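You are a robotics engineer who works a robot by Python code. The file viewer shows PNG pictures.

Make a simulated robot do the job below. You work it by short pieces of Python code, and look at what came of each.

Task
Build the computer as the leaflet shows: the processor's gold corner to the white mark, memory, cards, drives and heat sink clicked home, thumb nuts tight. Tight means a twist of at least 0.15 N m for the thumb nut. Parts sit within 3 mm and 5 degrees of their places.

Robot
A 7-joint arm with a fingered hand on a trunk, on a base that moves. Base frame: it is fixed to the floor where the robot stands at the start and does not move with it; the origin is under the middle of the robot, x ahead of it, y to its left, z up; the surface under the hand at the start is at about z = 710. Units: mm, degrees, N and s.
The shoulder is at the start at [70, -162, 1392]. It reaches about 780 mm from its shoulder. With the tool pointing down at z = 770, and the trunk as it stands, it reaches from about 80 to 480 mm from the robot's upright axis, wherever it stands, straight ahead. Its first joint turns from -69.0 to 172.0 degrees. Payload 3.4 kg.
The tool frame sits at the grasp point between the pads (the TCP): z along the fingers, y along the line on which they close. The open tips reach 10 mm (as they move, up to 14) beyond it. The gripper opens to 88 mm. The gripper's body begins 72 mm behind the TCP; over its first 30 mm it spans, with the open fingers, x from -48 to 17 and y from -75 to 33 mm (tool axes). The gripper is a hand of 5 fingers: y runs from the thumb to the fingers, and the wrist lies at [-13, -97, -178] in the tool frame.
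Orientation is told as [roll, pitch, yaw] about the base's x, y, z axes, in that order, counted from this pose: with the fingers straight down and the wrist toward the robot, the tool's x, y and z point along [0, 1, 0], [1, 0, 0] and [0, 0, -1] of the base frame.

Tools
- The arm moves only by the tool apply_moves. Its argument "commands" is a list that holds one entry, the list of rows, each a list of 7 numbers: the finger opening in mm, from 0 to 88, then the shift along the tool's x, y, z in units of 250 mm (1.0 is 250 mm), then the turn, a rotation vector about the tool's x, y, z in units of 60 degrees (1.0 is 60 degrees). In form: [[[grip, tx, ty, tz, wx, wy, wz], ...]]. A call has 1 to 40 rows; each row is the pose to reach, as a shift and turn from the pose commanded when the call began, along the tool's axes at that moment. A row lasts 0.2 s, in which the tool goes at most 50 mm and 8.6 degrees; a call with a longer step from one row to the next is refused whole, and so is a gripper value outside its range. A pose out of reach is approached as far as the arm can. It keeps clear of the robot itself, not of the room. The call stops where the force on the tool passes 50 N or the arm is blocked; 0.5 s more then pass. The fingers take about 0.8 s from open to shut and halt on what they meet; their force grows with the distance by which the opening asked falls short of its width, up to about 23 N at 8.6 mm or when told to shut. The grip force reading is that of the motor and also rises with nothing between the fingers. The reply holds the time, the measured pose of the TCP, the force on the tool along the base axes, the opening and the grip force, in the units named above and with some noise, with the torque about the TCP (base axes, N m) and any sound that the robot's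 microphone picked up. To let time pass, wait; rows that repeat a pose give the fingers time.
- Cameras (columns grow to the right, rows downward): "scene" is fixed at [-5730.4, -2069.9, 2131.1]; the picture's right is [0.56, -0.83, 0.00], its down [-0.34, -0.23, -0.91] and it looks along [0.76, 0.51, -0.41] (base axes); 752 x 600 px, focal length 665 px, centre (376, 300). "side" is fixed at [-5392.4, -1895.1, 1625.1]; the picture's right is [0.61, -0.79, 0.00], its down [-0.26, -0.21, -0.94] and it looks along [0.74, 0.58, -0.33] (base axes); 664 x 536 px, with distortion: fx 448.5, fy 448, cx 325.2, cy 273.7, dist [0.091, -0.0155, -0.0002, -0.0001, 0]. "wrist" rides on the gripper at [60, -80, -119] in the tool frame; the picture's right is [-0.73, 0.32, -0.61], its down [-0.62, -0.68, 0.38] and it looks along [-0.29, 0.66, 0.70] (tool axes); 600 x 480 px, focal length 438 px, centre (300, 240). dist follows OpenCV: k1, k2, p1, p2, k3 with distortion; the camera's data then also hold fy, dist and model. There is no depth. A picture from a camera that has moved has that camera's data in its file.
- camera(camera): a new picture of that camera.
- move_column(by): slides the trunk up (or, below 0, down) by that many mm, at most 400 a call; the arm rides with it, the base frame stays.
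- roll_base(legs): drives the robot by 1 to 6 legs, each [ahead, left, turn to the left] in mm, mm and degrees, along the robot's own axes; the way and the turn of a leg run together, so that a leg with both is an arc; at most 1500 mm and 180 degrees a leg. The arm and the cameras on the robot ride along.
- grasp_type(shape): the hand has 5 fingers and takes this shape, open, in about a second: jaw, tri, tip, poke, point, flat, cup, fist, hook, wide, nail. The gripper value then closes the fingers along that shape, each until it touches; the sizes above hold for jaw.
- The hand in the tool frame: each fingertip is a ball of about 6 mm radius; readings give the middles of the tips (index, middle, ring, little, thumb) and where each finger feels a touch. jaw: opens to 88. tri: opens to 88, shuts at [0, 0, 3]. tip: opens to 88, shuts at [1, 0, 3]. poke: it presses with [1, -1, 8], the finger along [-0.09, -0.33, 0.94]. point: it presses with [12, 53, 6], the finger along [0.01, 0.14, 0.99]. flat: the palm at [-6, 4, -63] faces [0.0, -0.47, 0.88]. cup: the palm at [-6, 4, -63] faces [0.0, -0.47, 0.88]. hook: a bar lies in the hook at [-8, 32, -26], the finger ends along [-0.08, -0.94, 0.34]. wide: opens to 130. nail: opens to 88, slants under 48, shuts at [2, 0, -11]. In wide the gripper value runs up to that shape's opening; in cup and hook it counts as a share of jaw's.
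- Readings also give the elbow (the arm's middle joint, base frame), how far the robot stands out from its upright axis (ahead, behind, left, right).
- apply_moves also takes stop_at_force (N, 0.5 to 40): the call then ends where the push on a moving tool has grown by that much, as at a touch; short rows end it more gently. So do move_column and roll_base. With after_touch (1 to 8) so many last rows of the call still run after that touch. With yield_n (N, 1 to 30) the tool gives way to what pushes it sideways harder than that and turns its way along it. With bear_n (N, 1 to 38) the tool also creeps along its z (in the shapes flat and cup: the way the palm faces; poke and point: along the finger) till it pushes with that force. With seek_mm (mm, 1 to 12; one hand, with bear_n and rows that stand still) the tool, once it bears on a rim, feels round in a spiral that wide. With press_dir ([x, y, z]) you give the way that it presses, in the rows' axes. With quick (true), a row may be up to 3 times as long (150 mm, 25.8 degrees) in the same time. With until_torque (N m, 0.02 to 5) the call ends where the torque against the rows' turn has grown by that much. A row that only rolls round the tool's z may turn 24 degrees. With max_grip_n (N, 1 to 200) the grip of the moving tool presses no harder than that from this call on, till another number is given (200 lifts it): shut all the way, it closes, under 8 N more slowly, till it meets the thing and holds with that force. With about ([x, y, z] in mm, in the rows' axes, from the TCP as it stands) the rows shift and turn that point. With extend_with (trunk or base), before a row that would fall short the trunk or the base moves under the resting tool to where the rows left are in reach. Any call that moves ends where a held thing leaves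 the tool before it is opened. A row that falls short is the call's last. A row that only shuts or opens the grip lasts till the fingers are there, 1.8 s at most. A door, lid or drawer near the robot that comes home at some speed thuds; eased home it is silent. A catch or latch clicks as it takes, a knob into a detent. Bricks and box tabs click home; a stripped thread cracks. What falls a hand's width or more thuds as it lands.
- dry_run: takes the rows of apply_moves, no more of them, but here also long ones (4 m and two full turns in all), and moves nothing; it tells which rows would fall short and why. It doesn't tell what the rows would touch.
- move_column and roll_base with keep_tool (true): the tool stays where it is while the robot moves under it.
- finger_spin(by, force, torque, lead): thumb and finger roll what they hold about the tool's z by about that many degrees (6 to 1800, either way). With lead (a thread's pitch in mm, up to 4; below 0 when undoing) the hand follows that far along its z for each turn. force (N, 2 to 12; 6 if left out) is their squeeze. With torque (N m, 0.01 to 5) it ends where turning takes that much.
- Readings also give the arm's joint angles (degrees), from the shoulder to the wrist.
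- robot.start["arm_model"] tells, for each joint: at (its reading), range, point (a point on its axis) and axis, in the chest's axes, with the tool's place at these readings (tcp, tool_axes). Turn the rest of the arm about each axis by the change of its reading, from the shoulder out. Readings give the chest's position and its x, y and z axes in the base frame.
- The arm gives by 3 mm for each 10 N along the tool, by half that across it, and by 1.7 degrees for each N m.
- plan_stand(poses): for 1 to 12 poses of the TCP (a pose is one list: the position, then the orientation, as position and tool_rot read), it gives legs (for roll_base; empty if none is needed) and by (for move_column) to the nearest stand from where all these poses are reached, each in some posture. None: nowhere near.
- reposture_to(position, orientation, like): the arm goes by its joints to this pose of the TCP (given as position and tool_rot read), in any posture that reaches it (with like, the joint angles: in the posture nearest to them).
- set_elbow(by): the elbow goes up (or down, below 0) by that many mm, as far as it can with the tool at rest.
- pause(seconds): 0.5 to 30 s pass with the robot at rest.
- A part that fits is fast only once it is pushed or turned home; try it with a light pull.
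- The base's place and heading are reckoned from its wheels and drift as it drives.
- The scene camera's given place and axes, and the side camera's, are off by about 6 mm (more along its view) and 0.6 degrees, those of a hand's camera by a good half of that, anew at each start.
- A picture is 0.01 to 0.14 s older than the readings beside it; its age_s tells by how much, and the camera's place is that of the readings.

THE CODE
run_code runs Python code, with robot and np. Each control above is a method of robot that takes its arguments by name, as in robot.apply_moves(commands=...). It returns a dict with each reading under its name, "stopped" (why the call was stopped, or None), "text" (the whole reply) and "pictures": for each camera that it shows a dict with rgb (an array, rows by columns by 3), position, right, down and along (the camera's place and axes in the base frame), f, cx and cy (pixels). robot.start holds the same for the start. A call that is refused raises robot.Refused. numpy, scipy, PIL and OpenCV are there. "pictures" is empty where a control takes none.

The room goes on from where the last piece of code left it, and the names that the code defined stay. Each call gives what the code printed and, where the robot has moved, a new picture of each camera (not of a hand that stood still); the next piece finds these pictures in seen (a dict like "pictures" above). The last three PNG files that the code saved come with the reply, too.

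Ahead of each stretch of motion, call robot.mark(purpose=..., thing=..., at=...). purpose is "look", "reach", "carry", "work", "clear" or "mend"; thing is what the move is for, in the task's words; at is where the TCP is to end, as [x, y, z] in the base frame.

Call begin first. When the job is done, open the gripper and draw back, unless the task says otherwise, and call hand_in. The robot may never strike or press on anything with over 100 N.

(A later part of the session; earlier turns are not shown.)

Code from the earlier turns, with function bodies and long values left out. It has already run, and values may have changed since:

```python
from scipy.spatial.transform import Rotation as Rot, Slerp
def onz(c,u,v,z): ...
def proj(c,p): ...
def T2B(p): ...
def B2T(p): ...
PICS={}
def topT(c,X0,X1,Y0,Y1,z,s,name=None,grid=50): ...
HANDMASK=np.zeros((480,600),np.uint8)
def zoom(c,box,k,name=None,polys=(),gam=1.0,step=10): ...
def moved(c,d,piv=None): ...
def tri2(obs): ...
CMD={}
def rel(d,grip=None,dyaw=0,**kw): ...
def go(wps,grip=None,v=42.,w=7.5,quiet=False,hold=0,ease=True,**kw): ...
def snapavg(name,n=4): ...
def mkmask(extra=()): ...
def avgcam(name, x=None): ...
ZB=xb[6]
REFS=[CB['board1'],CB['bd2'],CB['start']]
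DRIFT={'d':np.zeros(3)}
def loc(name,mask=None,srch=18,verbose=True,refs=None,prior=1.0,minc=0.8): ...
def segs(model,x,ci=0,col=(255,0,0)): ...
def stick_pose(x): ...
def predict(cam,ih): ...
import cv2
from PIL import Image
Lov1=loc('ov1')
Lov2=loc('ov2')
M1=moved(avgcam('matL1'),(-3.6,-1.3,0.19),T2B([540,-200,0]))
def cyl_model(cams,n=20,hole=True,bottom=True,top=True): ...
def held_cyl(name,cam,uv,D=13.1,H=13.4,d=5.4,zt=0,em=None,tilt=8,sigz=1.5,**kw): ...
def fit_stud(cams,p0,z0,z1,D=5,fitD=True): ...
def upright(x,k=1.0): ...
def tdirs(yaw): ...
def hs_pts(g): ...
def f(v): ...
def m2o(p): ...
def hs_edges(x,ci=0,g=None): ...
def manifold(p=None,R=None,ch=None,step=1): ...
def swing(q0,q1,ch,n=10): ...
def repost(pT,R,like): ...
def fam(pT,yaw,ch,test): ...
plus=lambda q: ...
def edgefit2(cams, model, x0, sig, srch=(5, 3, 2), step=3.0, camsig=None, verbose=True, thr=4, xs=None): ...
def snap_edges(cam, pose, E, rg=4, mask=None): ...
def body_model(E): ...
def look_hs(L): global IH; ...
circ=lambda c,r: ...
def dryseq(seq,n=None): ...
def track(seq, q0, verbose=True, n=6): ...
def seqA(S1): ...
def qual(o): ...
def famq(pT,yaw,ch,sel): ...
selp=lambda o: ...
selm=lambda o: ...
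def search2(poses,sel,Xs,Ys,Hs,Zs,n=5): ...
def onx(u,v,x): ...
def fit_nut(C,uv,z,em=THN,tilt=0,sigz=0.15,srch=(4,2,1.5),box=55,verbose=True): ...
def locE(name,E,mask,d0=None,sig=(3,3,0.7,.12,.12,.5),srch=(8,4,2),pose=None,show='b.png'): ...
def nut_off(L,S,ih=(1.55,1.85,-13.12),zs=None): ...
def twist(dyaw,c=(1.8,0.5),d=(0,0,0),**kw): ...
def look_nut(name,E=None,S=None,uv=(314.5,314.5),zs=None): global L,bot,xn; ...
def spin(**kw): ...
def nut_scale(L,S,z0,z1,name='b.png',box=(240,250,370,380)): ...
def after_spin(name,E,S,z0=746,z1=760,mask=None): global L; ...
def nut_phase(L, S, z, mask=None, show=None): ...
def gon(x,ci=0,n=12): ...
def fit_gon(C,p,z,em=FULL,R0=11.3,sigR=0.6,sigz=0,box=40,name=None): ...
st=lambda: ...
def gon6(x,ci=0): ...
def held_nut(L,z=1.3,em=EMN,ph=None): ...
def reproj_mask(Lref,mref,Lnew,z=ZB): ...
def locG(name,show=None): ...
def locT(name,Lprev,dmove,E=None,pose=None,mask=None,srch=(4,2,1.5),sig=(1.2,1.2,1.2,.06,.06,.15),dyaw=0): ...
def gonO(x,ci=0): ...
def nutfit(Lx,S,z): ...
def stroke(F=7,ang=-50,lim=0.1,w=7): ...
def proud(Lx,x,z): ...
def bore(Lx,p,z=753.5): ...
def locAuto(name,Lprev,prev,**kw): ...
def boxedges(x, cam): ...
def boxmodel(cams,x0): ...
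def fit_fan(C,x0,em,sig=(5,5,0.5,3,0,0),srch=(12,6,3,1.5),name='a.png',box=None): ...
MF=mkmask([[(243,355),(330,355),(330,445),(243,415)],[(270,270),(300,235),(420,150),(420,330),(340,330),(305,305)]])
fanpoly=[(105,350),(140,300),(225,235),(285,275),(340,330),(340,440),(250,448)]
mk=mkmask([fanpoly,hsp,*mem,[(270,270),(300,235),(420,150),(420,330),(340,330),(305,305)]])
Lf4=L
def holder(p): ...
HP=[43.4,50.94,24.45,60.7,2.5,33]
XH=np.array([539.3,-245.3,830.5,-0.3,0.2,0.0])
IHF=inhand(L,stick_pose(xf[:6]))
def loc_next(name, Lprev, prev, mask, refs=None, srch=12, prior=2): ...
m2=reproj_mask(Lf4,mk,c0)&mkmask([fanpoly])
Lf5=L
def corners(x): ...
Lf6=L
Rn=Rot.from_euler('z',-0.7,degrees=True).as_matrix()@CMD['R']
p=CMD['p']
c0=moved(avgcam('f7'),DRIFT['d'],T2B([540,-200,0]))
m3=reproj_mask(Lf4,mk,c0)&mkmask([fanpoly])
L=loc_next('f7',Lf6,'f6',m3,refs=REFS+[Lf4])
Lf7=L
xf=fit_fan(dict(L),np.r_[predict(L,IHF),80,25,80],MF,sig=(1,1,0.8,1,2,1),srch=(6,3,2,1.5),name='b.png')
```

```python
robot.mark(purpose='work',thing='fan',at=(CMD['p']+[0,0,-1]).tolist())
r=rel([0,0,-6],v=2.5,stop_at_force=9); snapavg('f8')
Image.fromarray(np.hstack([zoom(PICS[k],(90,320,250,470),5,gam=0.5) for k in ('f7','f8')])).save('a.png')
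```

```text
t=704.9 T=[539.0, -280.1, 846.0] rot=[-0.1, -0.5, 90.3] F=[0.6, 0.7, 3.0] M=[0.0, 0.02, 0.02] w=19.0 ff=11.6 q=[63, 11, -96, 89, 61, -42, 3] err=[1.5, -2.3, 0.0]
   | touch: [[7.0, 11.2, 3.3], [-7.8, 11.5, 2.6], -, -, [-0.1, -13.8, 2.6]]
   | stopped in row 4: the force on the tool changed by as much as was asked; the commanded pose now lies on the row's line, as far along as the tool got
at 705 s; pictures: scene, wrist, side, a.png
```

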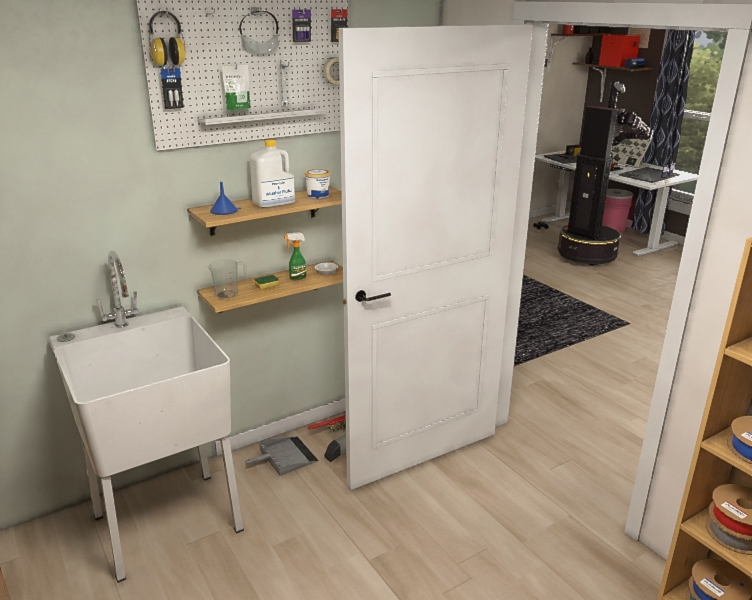

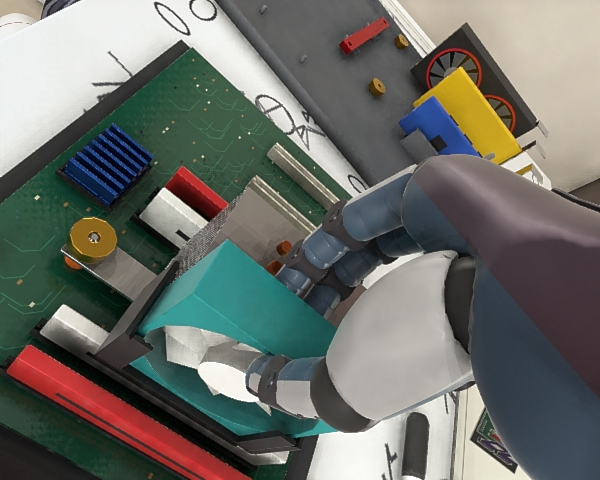

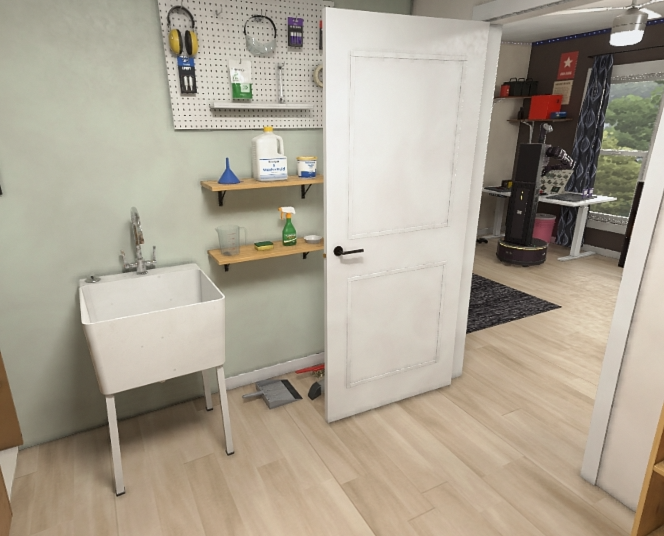

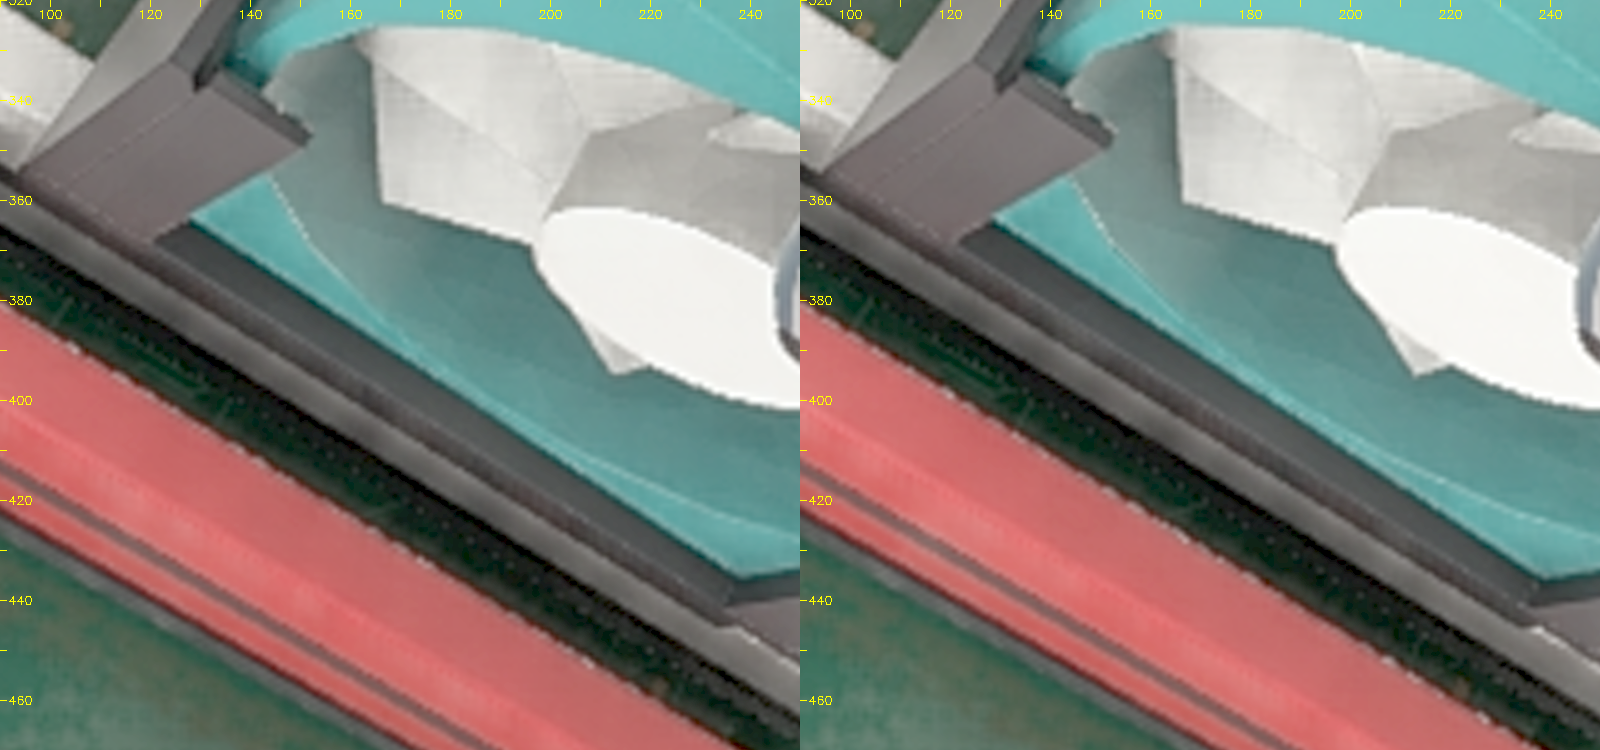

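```python
Image.fromarray(np.hstack([zoom(M1,(150,20,360,280),4,gam=0.7),zoom(PICS['f7'],(380,10,570,200),5,gam=0.7)[:1040] if False else np.pad(zoom(PICS['f7'],(380,10,570,200),5,gam=0.7),((0,90),(0,0),(0,0)))])).save('a.png')
Image.fromarray(zoom(PICS['f0'],(0,100,330,400),4,gam=0.6)).save('b.png')
for k in PICS:
    if 'tcp' not in PICS[k]: continue
    c=avgcam(k); P=T2B([720,190,770])
    if (P-c['position'])@c['along']>50:
        u,v=proj(c,P)
        if 0<u<600 and 0<v<480 and HANDMASK[int(v),int(u)]>0: print(k,round(u),round(v),B2T(c['position']).round().tolist(),end=' | ')
```

```text
matL1 258 170 [498.0, -99.0, 1106.0] | bd6 474 107 [482.0, -367.0, 953.0] | cpu1 545 46 [465.0, -805.0, 917.0] | cpu2 579 18 [470.0, -804.0, 860.0] | cpu3 577 15 [467.0, -805.0, 852.0] | cpu4 577 15 [467.0, -804.0, 853.0] | cpu5 580 14 [467.0, -805.0, 848.0] | cpu6 580 14 [467.0, -805.0, 848.0] | cpu7 563 26 [467.0, -800.0, 876.0] | cpu8 575 28 [469.0, -804.0, 873.0] | cpu9 590 21 [471.0, -810.0, 841.0] | cpu10 590 21 [472.0, -809.0, 842.0] | cpu11 592 19 [472.0, -810.0, 838.0] | cpu12 592 20 [471.0, -810.0, 839.0] | cpu13 589 21 [471.0, -810.0, 843.0] | cpu14 540 103 [478.0, -324.0, 887.0] | cpu15 570 72 [471.0, -320.0, 851.0] | cpu16 570 67 [475.0, -320.0, 849.0] | cpu17 570 68 [474.0, -320.0, 848.0] | cpu18 568 67 [475.0, -320.0, 850.0] | m3a 550 27 [490.0, -732.0, 890.0] | m3b 565 21 [493.0, -731.0, 867.0] | m3c 565 21 [493.0, -732.0, 867.0] | m3d 523 144 [477.0, -261.0, 908.0] | m3e 523 156 [470.0, -270.0, 879.0] | m3f 539 167 [480.0, -270.0, 880.0] | m3g 542 166 [480.0, -271.0, 874.0] | m2a 563 59 [489.0, -693.0, 894.0] | m2ag 580 47 [497.0, -693.0, 867.0] | m2b 547 148 [481.0, -284.0, 896.0] | m2c 547 148 [481.0, -284.0, 896.0] | m2d 481 119 [469.0, -291.0, 875.0] | m2e 479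 120 [469.0, -292.0, 871.0] | m2f 484 123 [470.0, -291.0, 872.0] | m2g 463 136 [471.0, -300.0, 865.0] | m2h 459 139 [470.0, -302.0, 862.0] | m2i 463 136 [470.0, -303.0, 864.0] | m2j 515 141 [478.0, -287.0, 892.0] | m2k 517 140 [477.0, -291.0, 888.0] | m1a 552 46 [485.0, -648.0, 892.0] | m1ag 564 37 [485.0, -650.0, 869.0] | m1b 532 83 [475.0, -387.0, 895.0] | r3b 512 77 [472.0, -389.0, 884.0] | r3c 514 75 [472.0, -389.0, 877.0] | r3d 516 74 [472.0, -388.0, 878.0] | w0a 555 55 [482.0, -604.0, 891.0] | w0ag 572 47 [482.0, -610.0, 869.0] | w0b 532 96 [473.0, -365.0, 898.0] | w0c 523 104 [477.0, -374.0, 884.0] | w0d 525 105 [475.0, -372.0, 883.0] | w0e 527 99 [475.0, -371.0, 878.0] | w0f 528 98 [475.0, -371.0, 878.0] | ov1 483 127 [476.0, -372.0, 938.0] | hs7 488 141 [476.0, -324.0, 960.0] | hs8 492 138 [476.0, -326.0, 955.0] | hs9 503 133 [475.0, -323.0, 941.0] | hs10 500 133 [474.0, -325.0, 940.0] | hs11 501 133 [474.0, -325.0, 940.0] | n2h 567 167 [577.0, -338.0, 887.0] | n2i 568 165 [578.0, -340.0, 887.0] | n2j 577 161 [578.0, -340.0, 877.0] | n2l 590 163 [579.0, -340.0, 873.0] | n2m 594 171 [581.0, -341.0, 872.0] | n2o 593 172 [582.0, -340.0, 873.0] | n2p 572 132 [572.0, -337.0, 868.0] | n2r 593 171 [580.0, -341.0, 872.0] | n2s 580 149 [571.0, -339.0, 873.0] | n2t 583 146 [572.0, -337.0, 870.0] | n2u 581 144 [575.0, -336.0, 870.0] | n2v 574 146 [577.0, -334.0, 872.0] | n2w 571 145 [580.0, -333.0, 874.0] | n2C 572 132 [573.0, -336.0, 873.0] | n2D 489 8 [544.0, -317.0, 872.0] | n2E 572 131 [572.0, -335.0, 874.0] | n2F 571 132 [572.0, -334.0, 874.0] | f0 399 164 [631.0, -263.0, 1017.0] | f4 442 144 [479.0, -378.0, 1024.0] | f7 477 132 [476.0, -361.0, 966.0] | f8 476 132 [476.0, -361.0, 966.0] |
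at 705 s; pictures: a.png, b.png
```

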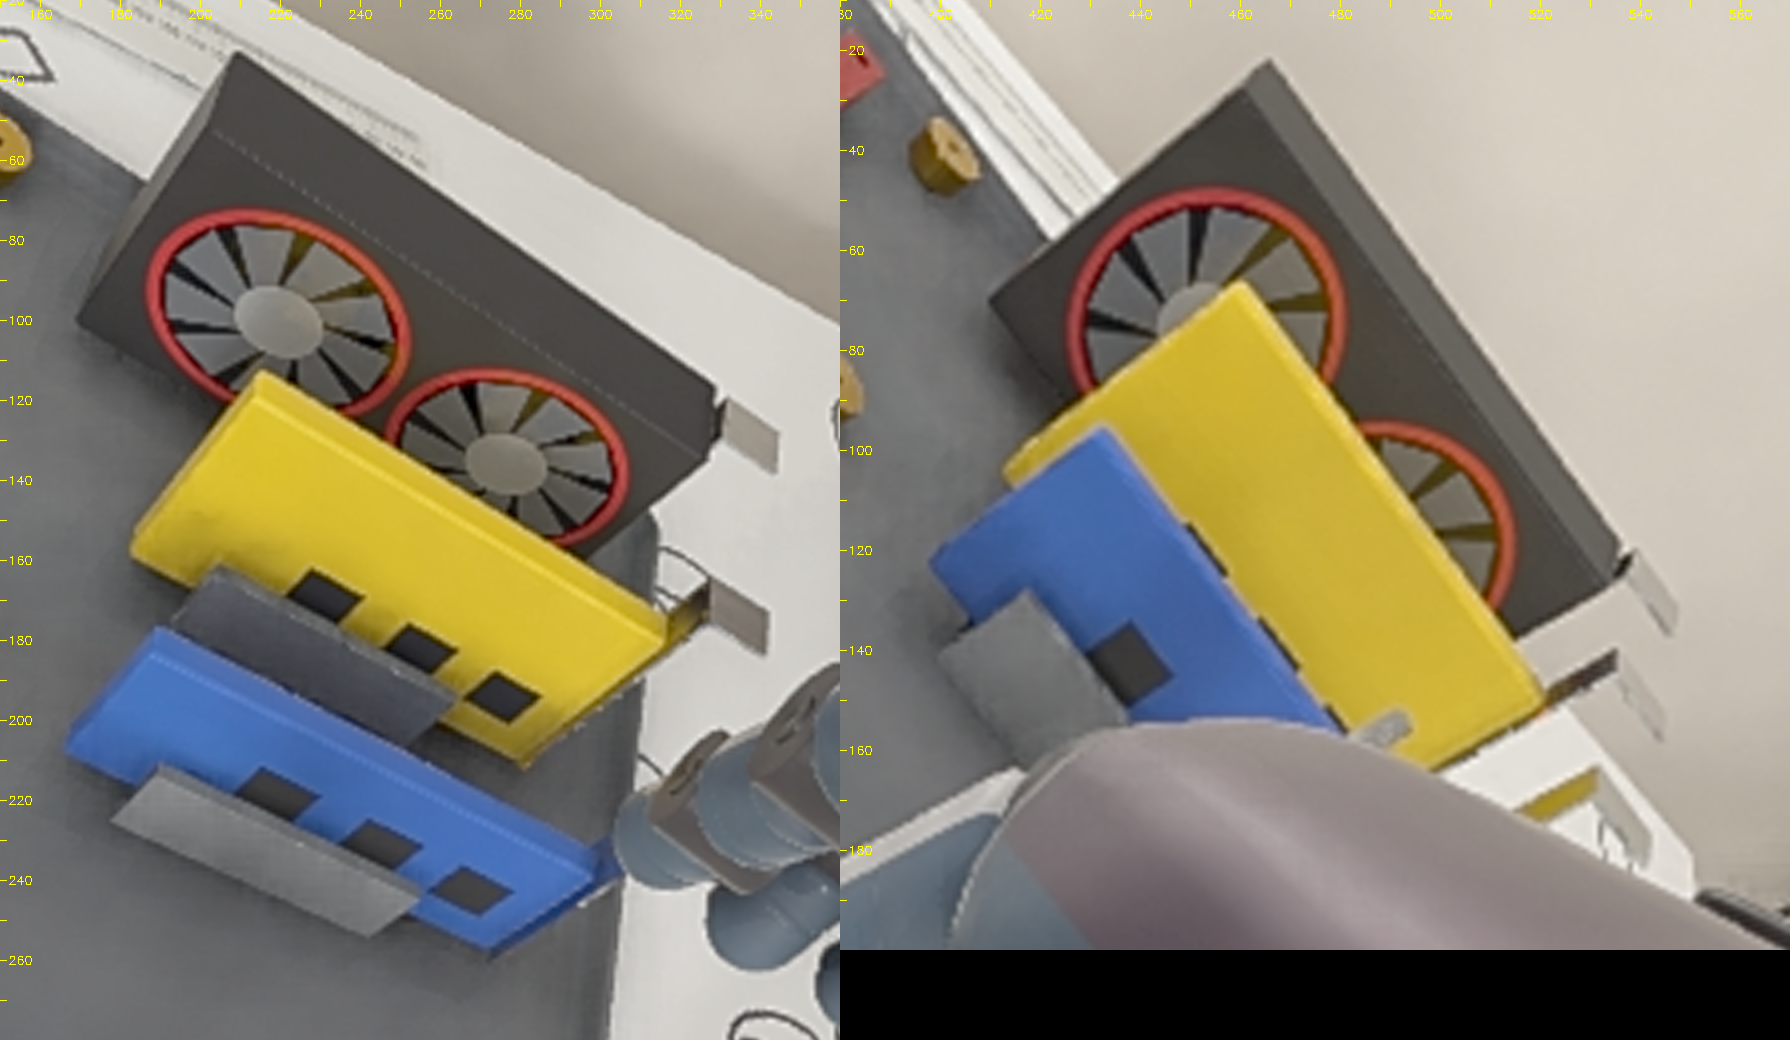

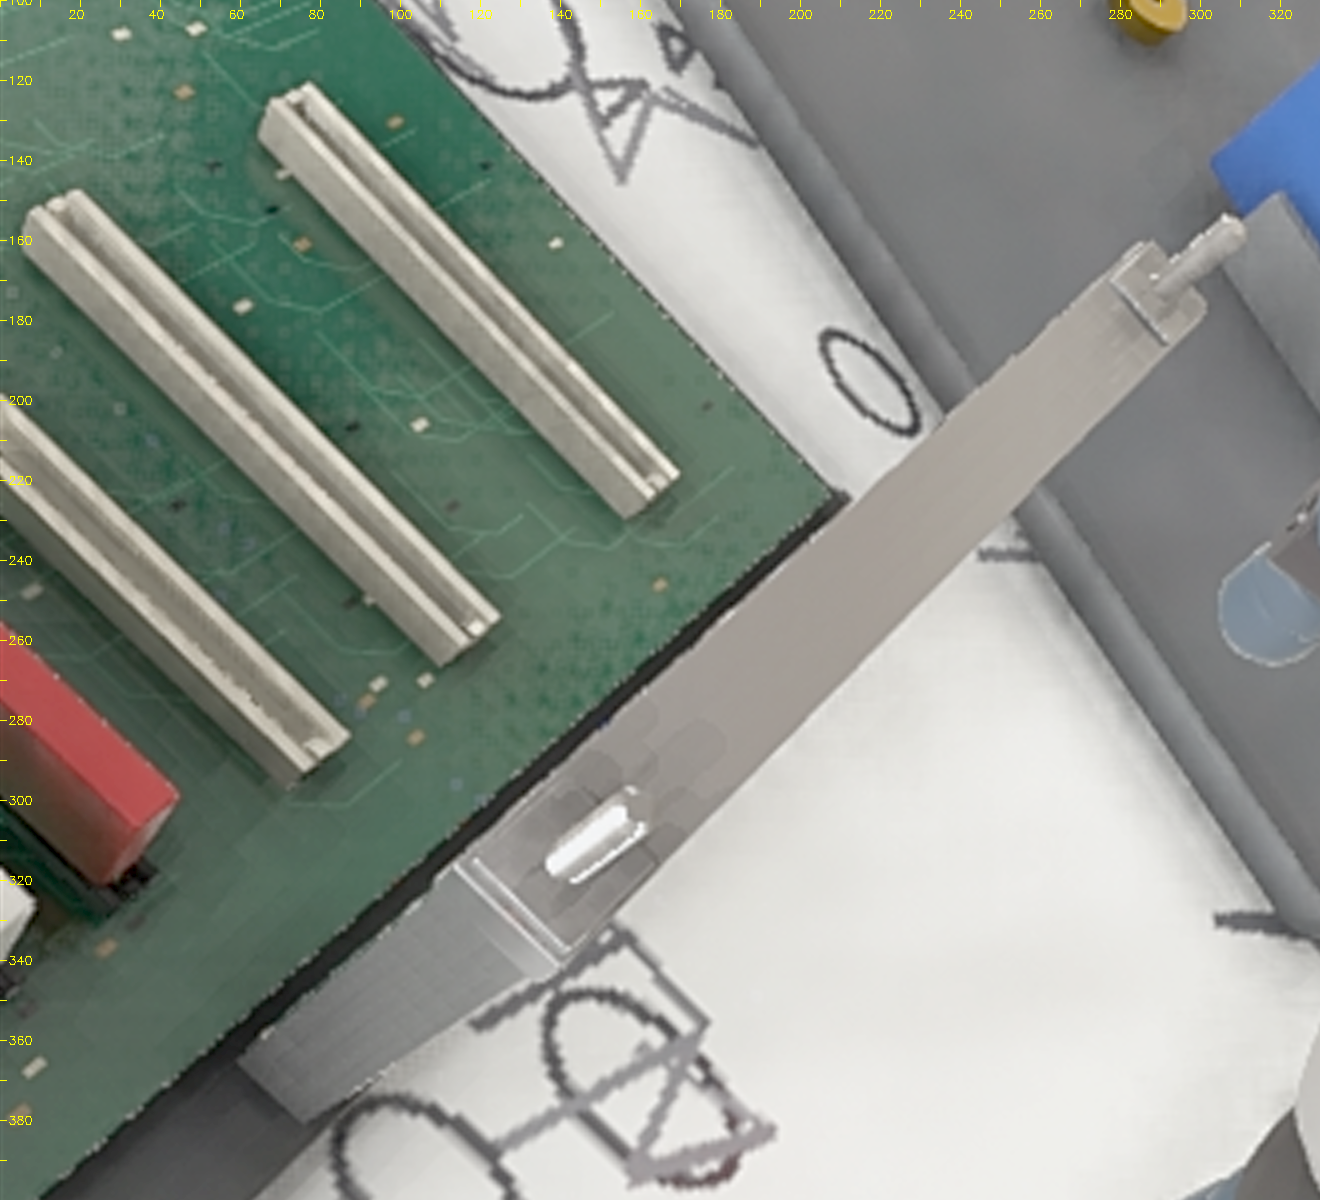

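```python
DR0=DRIFT['d']; DRIFT['d']=(3.1,0.6,0)
Lf0=loc('f0',mask=mkmask([[(55,365),(280,160),(310,170),(140,350),(80,385)],[(0,250),(50,295),(25,330),(0,350)],[(210,425),(330,380),(330,480),(210,480)]]),prior=3,srch=15); DRIFT['d']=DR0
VW={'f0':Lf0,'n2f':PICS['n2f']['loc'],'f4':Lf4,'f7':Lf7,'ov1':Lov1,'ov2':Lov2}
for k in ('sa3','sb3','sb6','hs6','hs7'): VW[k]=PICS[k]['loc']
for k,c in VW.items(): print(k,B2T(c['position']).round())
ims=[topT(VW[k],500,670,-200,-30,735,3.4,grid=20) for k in ('f0','n2f','sa3','sb3','sb6','ov2')]
Image.fromarray(np.vstack([np.hstack(ims[:3]),np.hstack(ims[3:])])).save('a.png')
```

```text
loc f0 n 101 / 101 d [-0.94 -0.02  0.01 -0.04  0.04 -0.11] res 0.12
f0 [ 633. -262. 1017.]
n2f [ 579. -343.  993.]
f4 [ 477. -376. 1024.]
f7 [ 475. -359.  966.]
ov1 [ 475. -371.  939.]
ov2 [ 522. -282. 1009.]
sa3 [ 525. -301.  903.]
sb3 [ 365. -288.  891.]
sb6 [ 361. -286.  910.]
hs6 [ 477. -326.  988.]
hs7 [ 479. -321.  960.]
at 705 s; pictures: a.png
```

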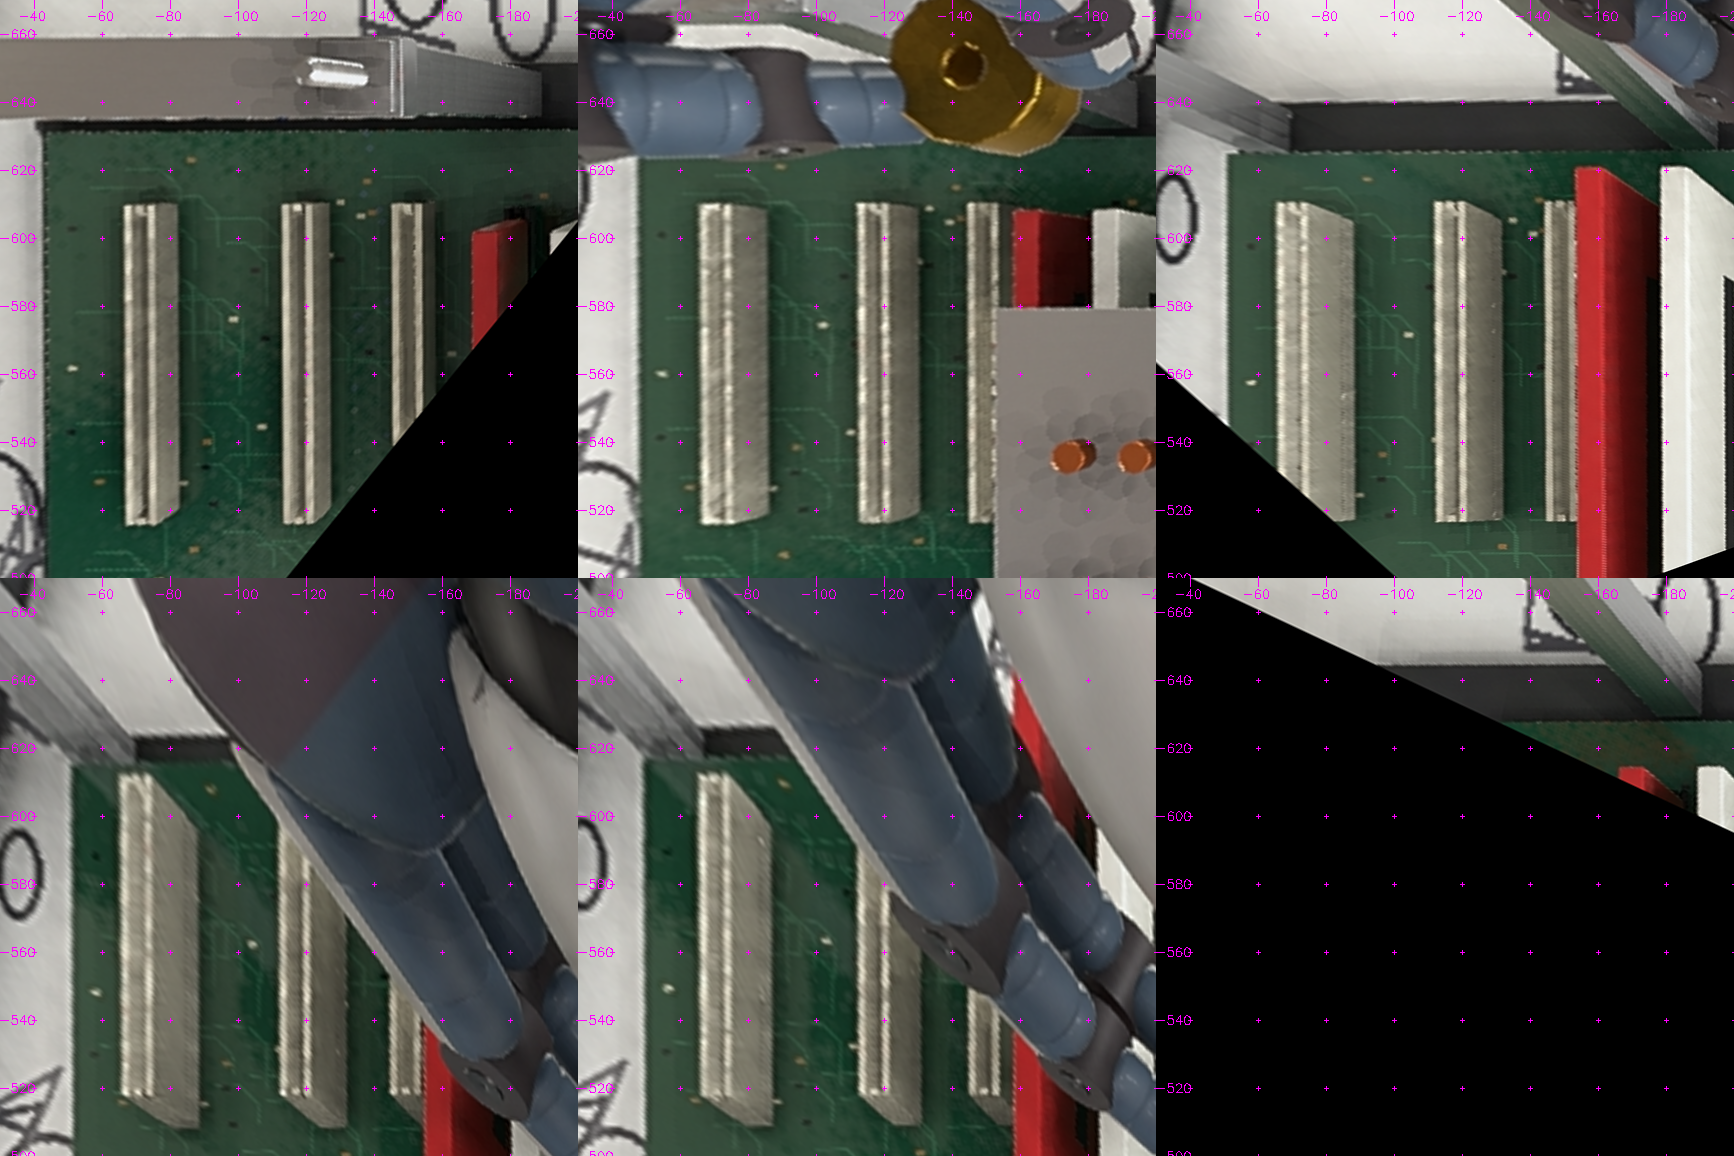

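```python
def slot_model(cams):
    def m(x,ci):
        X,z,Lh,w=x[3:7]; out=[]; cp=B2T(cams[ci]['position']); ya=np.radians(0.26)
        for Y in x[:3]:
            P=lambda a,b,zz:T2B([X+a*np.cos(ya)-b*np.sin(ya),Y+a*np.sin(ya)+b*np.cos(ya),zz])
            out+=[(P(-Lh+1,w,z),P(Lh-1,w,z)),(P(-Lh+1,-w,ZB),P(Lh-1,-w,ZB))]
            if cp[0]<X-Lh-5: out+=[(P(-Lh,-w+.5,ZB),P(-Lh,w-.5,ZB))]
            else: out+=[(P(-Lh,-w+.5,z),P(-Lh,w-.5,z))]
            if cp[0]>X+Lh+5: out+=[(P(Lh,-w+.5,ZB),P(Lh,w-.5,ZB)),(P(Lh,-w,ZB),P(Lh,-w,z))]
            else: out+=[(P(Lh,-w+.5,z),P(Lh,w-.5,z)),(P(Lh,-w,ZB+1),P(Lh,-w,z-1))]
        return out
    return m
ks=['f0','n2f','sa3','sb6','hs6','f4']; cams=[dict(VW[k]) for k in ks]
def regmask(c,Ymin,Xmax=625):
    m=np.zeros((480,600),np.uint8); uv=proj(c,np.array([T2B(p) for p in ([500,-50,730],[Xmax,-50,730],[Xmax,Ymin,730],[500,Ymin,730])])); cv2.fillPoly(m,[uv.astype(np.int32)],255); return m
for c,ym,xm in zip(cams,(-165,-150,-148,-150,-150,-140),(625,625,625,545,570,580)): c['emask']=regmask(c,ym,xm)&HANDMASK
m=slot_model(cams)
xs=edgefit2(cams,m,[-71,-117.5,-149.7,563.3,736,47,4.6],[2,2,2,2,2,2,1],srch=(3,2,1.5,1.5))
Image.fromarray(np.hstack([zoom(cams[0],(0,110,180,310),5,gam=0.7,polys=segs(m,xs,0)),zoom(cams[1],(160,140,320,340),5,gam=0.7,polys=segs(m,xs,1))])).save('a.png')
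Image.fromarray(np.hstack([topT(Lf0,590,620,-160,-60,xs[4],16,grid=10)])).save('b.png')
Image.fromarray(np.hstack([topT(Lf0,505,535,-160,-60,xs[4],16,grid=10)])).save('c.png')
```

```text
edgefit2 [-72.03, -118.12, -150.18, 563.36, 736.66, 46.63, 4.32] n 970 med 0.0 in 0.99
at 705 s; pictures: a.png, b.png, c.png
```

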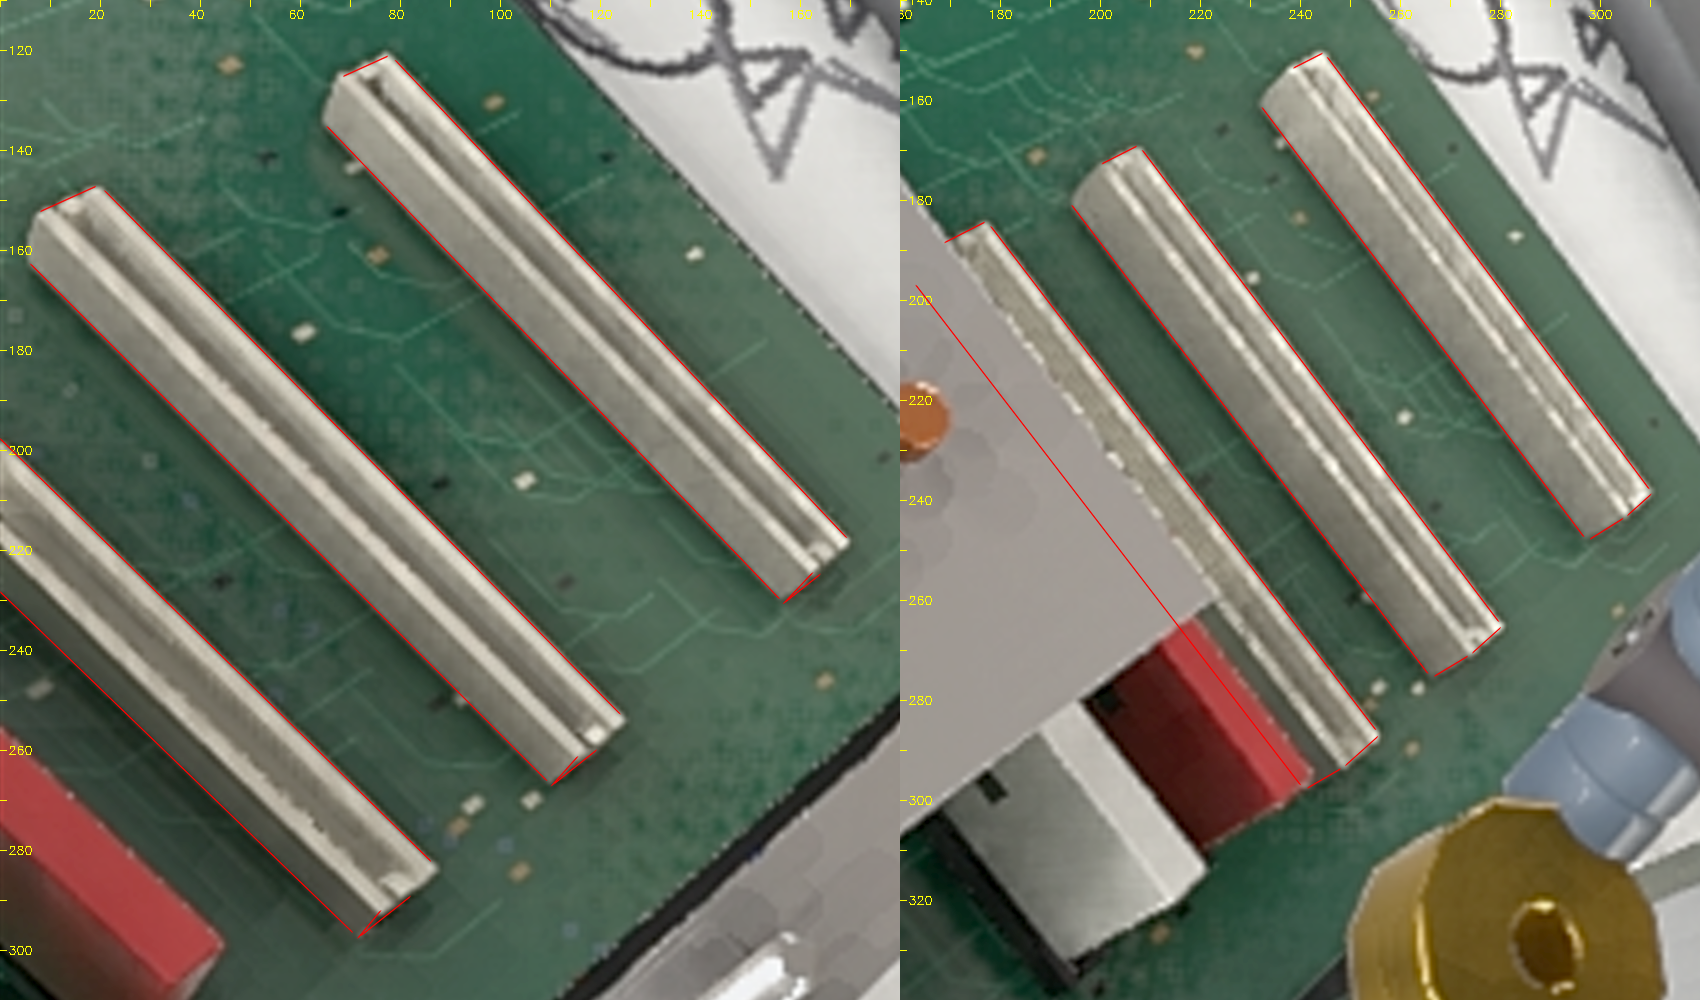

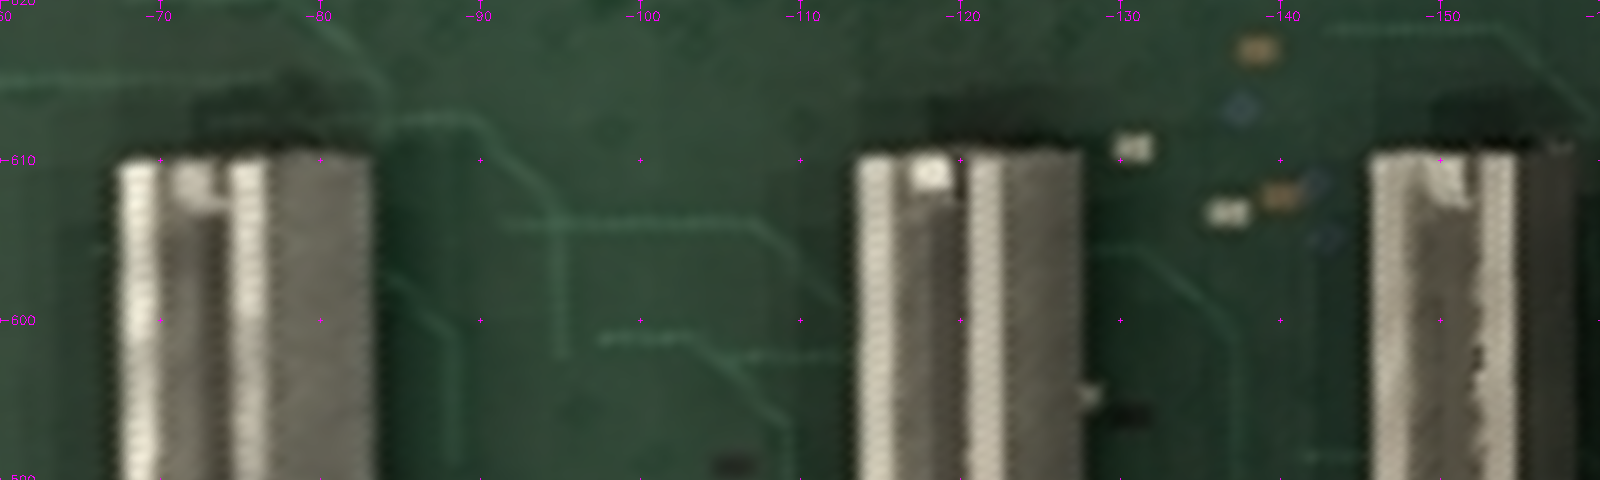

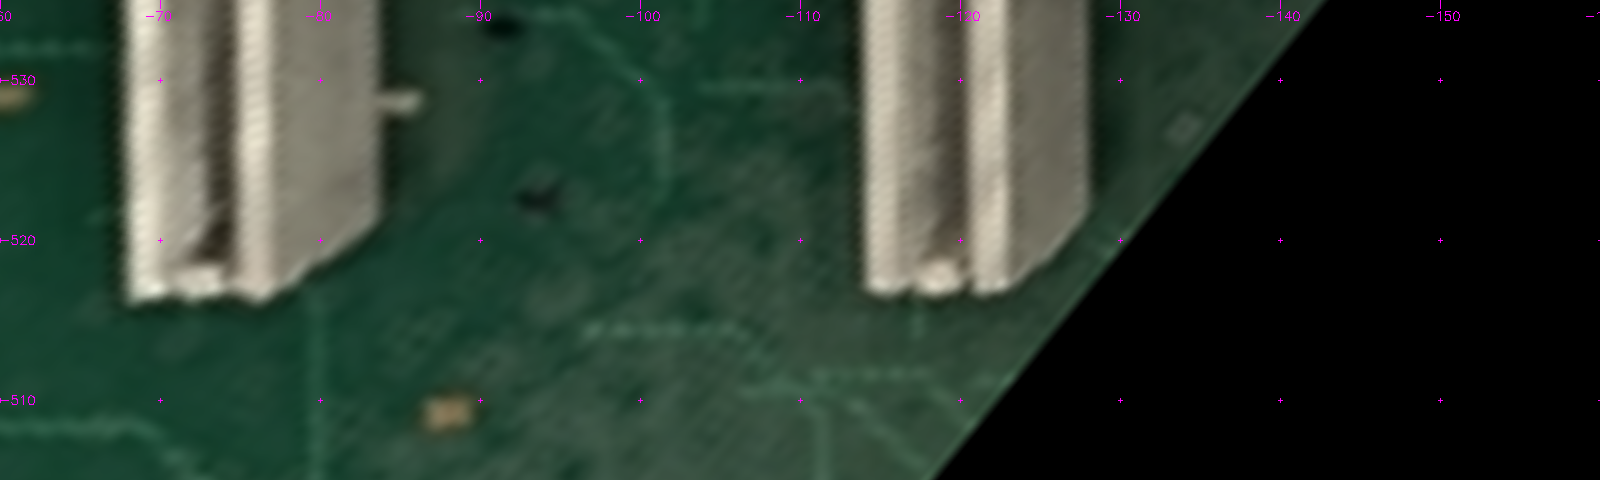

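```python
SLOT=dict(gpu=-72.05,yellow=-118.15,blue=-150.2); SX=563.4; SZ=736.6
pts={'Y top near':((212.5,117),(457.5,68)),'Y top far':((316,180),(519,152)),'Y bot near':((182.5,157.5),(412.5,104.5)),'B top near':((186.5,182),(430.5,97)),'B bot near':((166.5,206.5),(398,122.5)),
'G top near-':((203,52),(460.5,28)),'G top near+':((209,33),(466,22)),'G top far-':((327,134.5),(533,125)),'G top far+':((329,117),(536,118.5)),'G bot near':((169,99.5),(410,69.5)),
'Y tab root+':((327.5,164),(535,140)),'Y tab end-':((341.5,184),(544.5,158.5)),'G tab root+':((332,119.5),(539,120)),'G tab end-':((344.5,138.5),(547,137.5))}
Q={}
for k,(a,b) in pts.items():
    p,e=tri2([(M1,*a),(Lf7,*b)]); Q[k]=B2T(p); print(k,B2T(p).round(1),np.round(e,1).tolist())
for k,a in (('B top far',(297.5,238)),): print(k,B2T(onz(M1,*a,Q['B top near'][2])).round(1))
Image.fromarray(np.hstack([zoom(Lf0,(270,30,490,230),4,gam=0.7),zoom(VW['n2f'],(380,60,600,260),4,gam=0.7)])).save('a.png')
Image.fromarray(np.hstack([zoom(PICS['n2D'],(380,0,600,200),4,gam=0.7),zoom(PICS['n2n'],(380,0,600,200),4,gam=0.7)])).save('b.png')
```

```text
Y top near [644.2 209.7 796.4] [[-0.5, -0.2], [0.4, 0.3]]
Y top far [776.5 183.6 795.9] [[-0.6, -0.2], [0.5, 0.3]]
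Y bot near [644.7 204.7 725.8] [[-0.4, -0.1], [0.2, 0.2]]
B top near [630.7 138.6 775.5] [[-0.3, -0.1], [0.2, 0.2]]
B bot near [631.5 137.2 726.1] [[-0.5, -0.2], [0.3, 0.3]]
G top near- [623.3 274.3 810.9] [[-0.9, -0.4], [0.5, 0.5]]
G top near+ [628.1 303.3 813.3] [[-0.4, -0.2], [0.3, 0.2]]
G top far- [782.9 240.6 813.9] [[-1.3, -0.4], [1.1, 0.5]]
G top far+ [791.3 271.6 813.7] [[-0.4, -0.1], [0.3, 0.2]]
G bot near [622.9 278.1 726.2] [[-0.5, -0.2], [0.3, 0.3]]
Y tab root+ [777.8 193.8 816.3] [[-0.3, -0.1], [0.3, 0.1]]
Y tab end- [796.2 173.3 816.8] [[-0.2, -0.1], [0.2, 0.1]]
G tab root+ [792.9 266.2 816.7] [[-0.4, -0.1], [0.3, 0.2]]
G tab end- [812.4 246.6 815.5] [[-0.2, -0.1], [0.2, 0.1]]
B top far [761.4 113.6 775.5]
at 705 s; pictures: a.png, b.png
```

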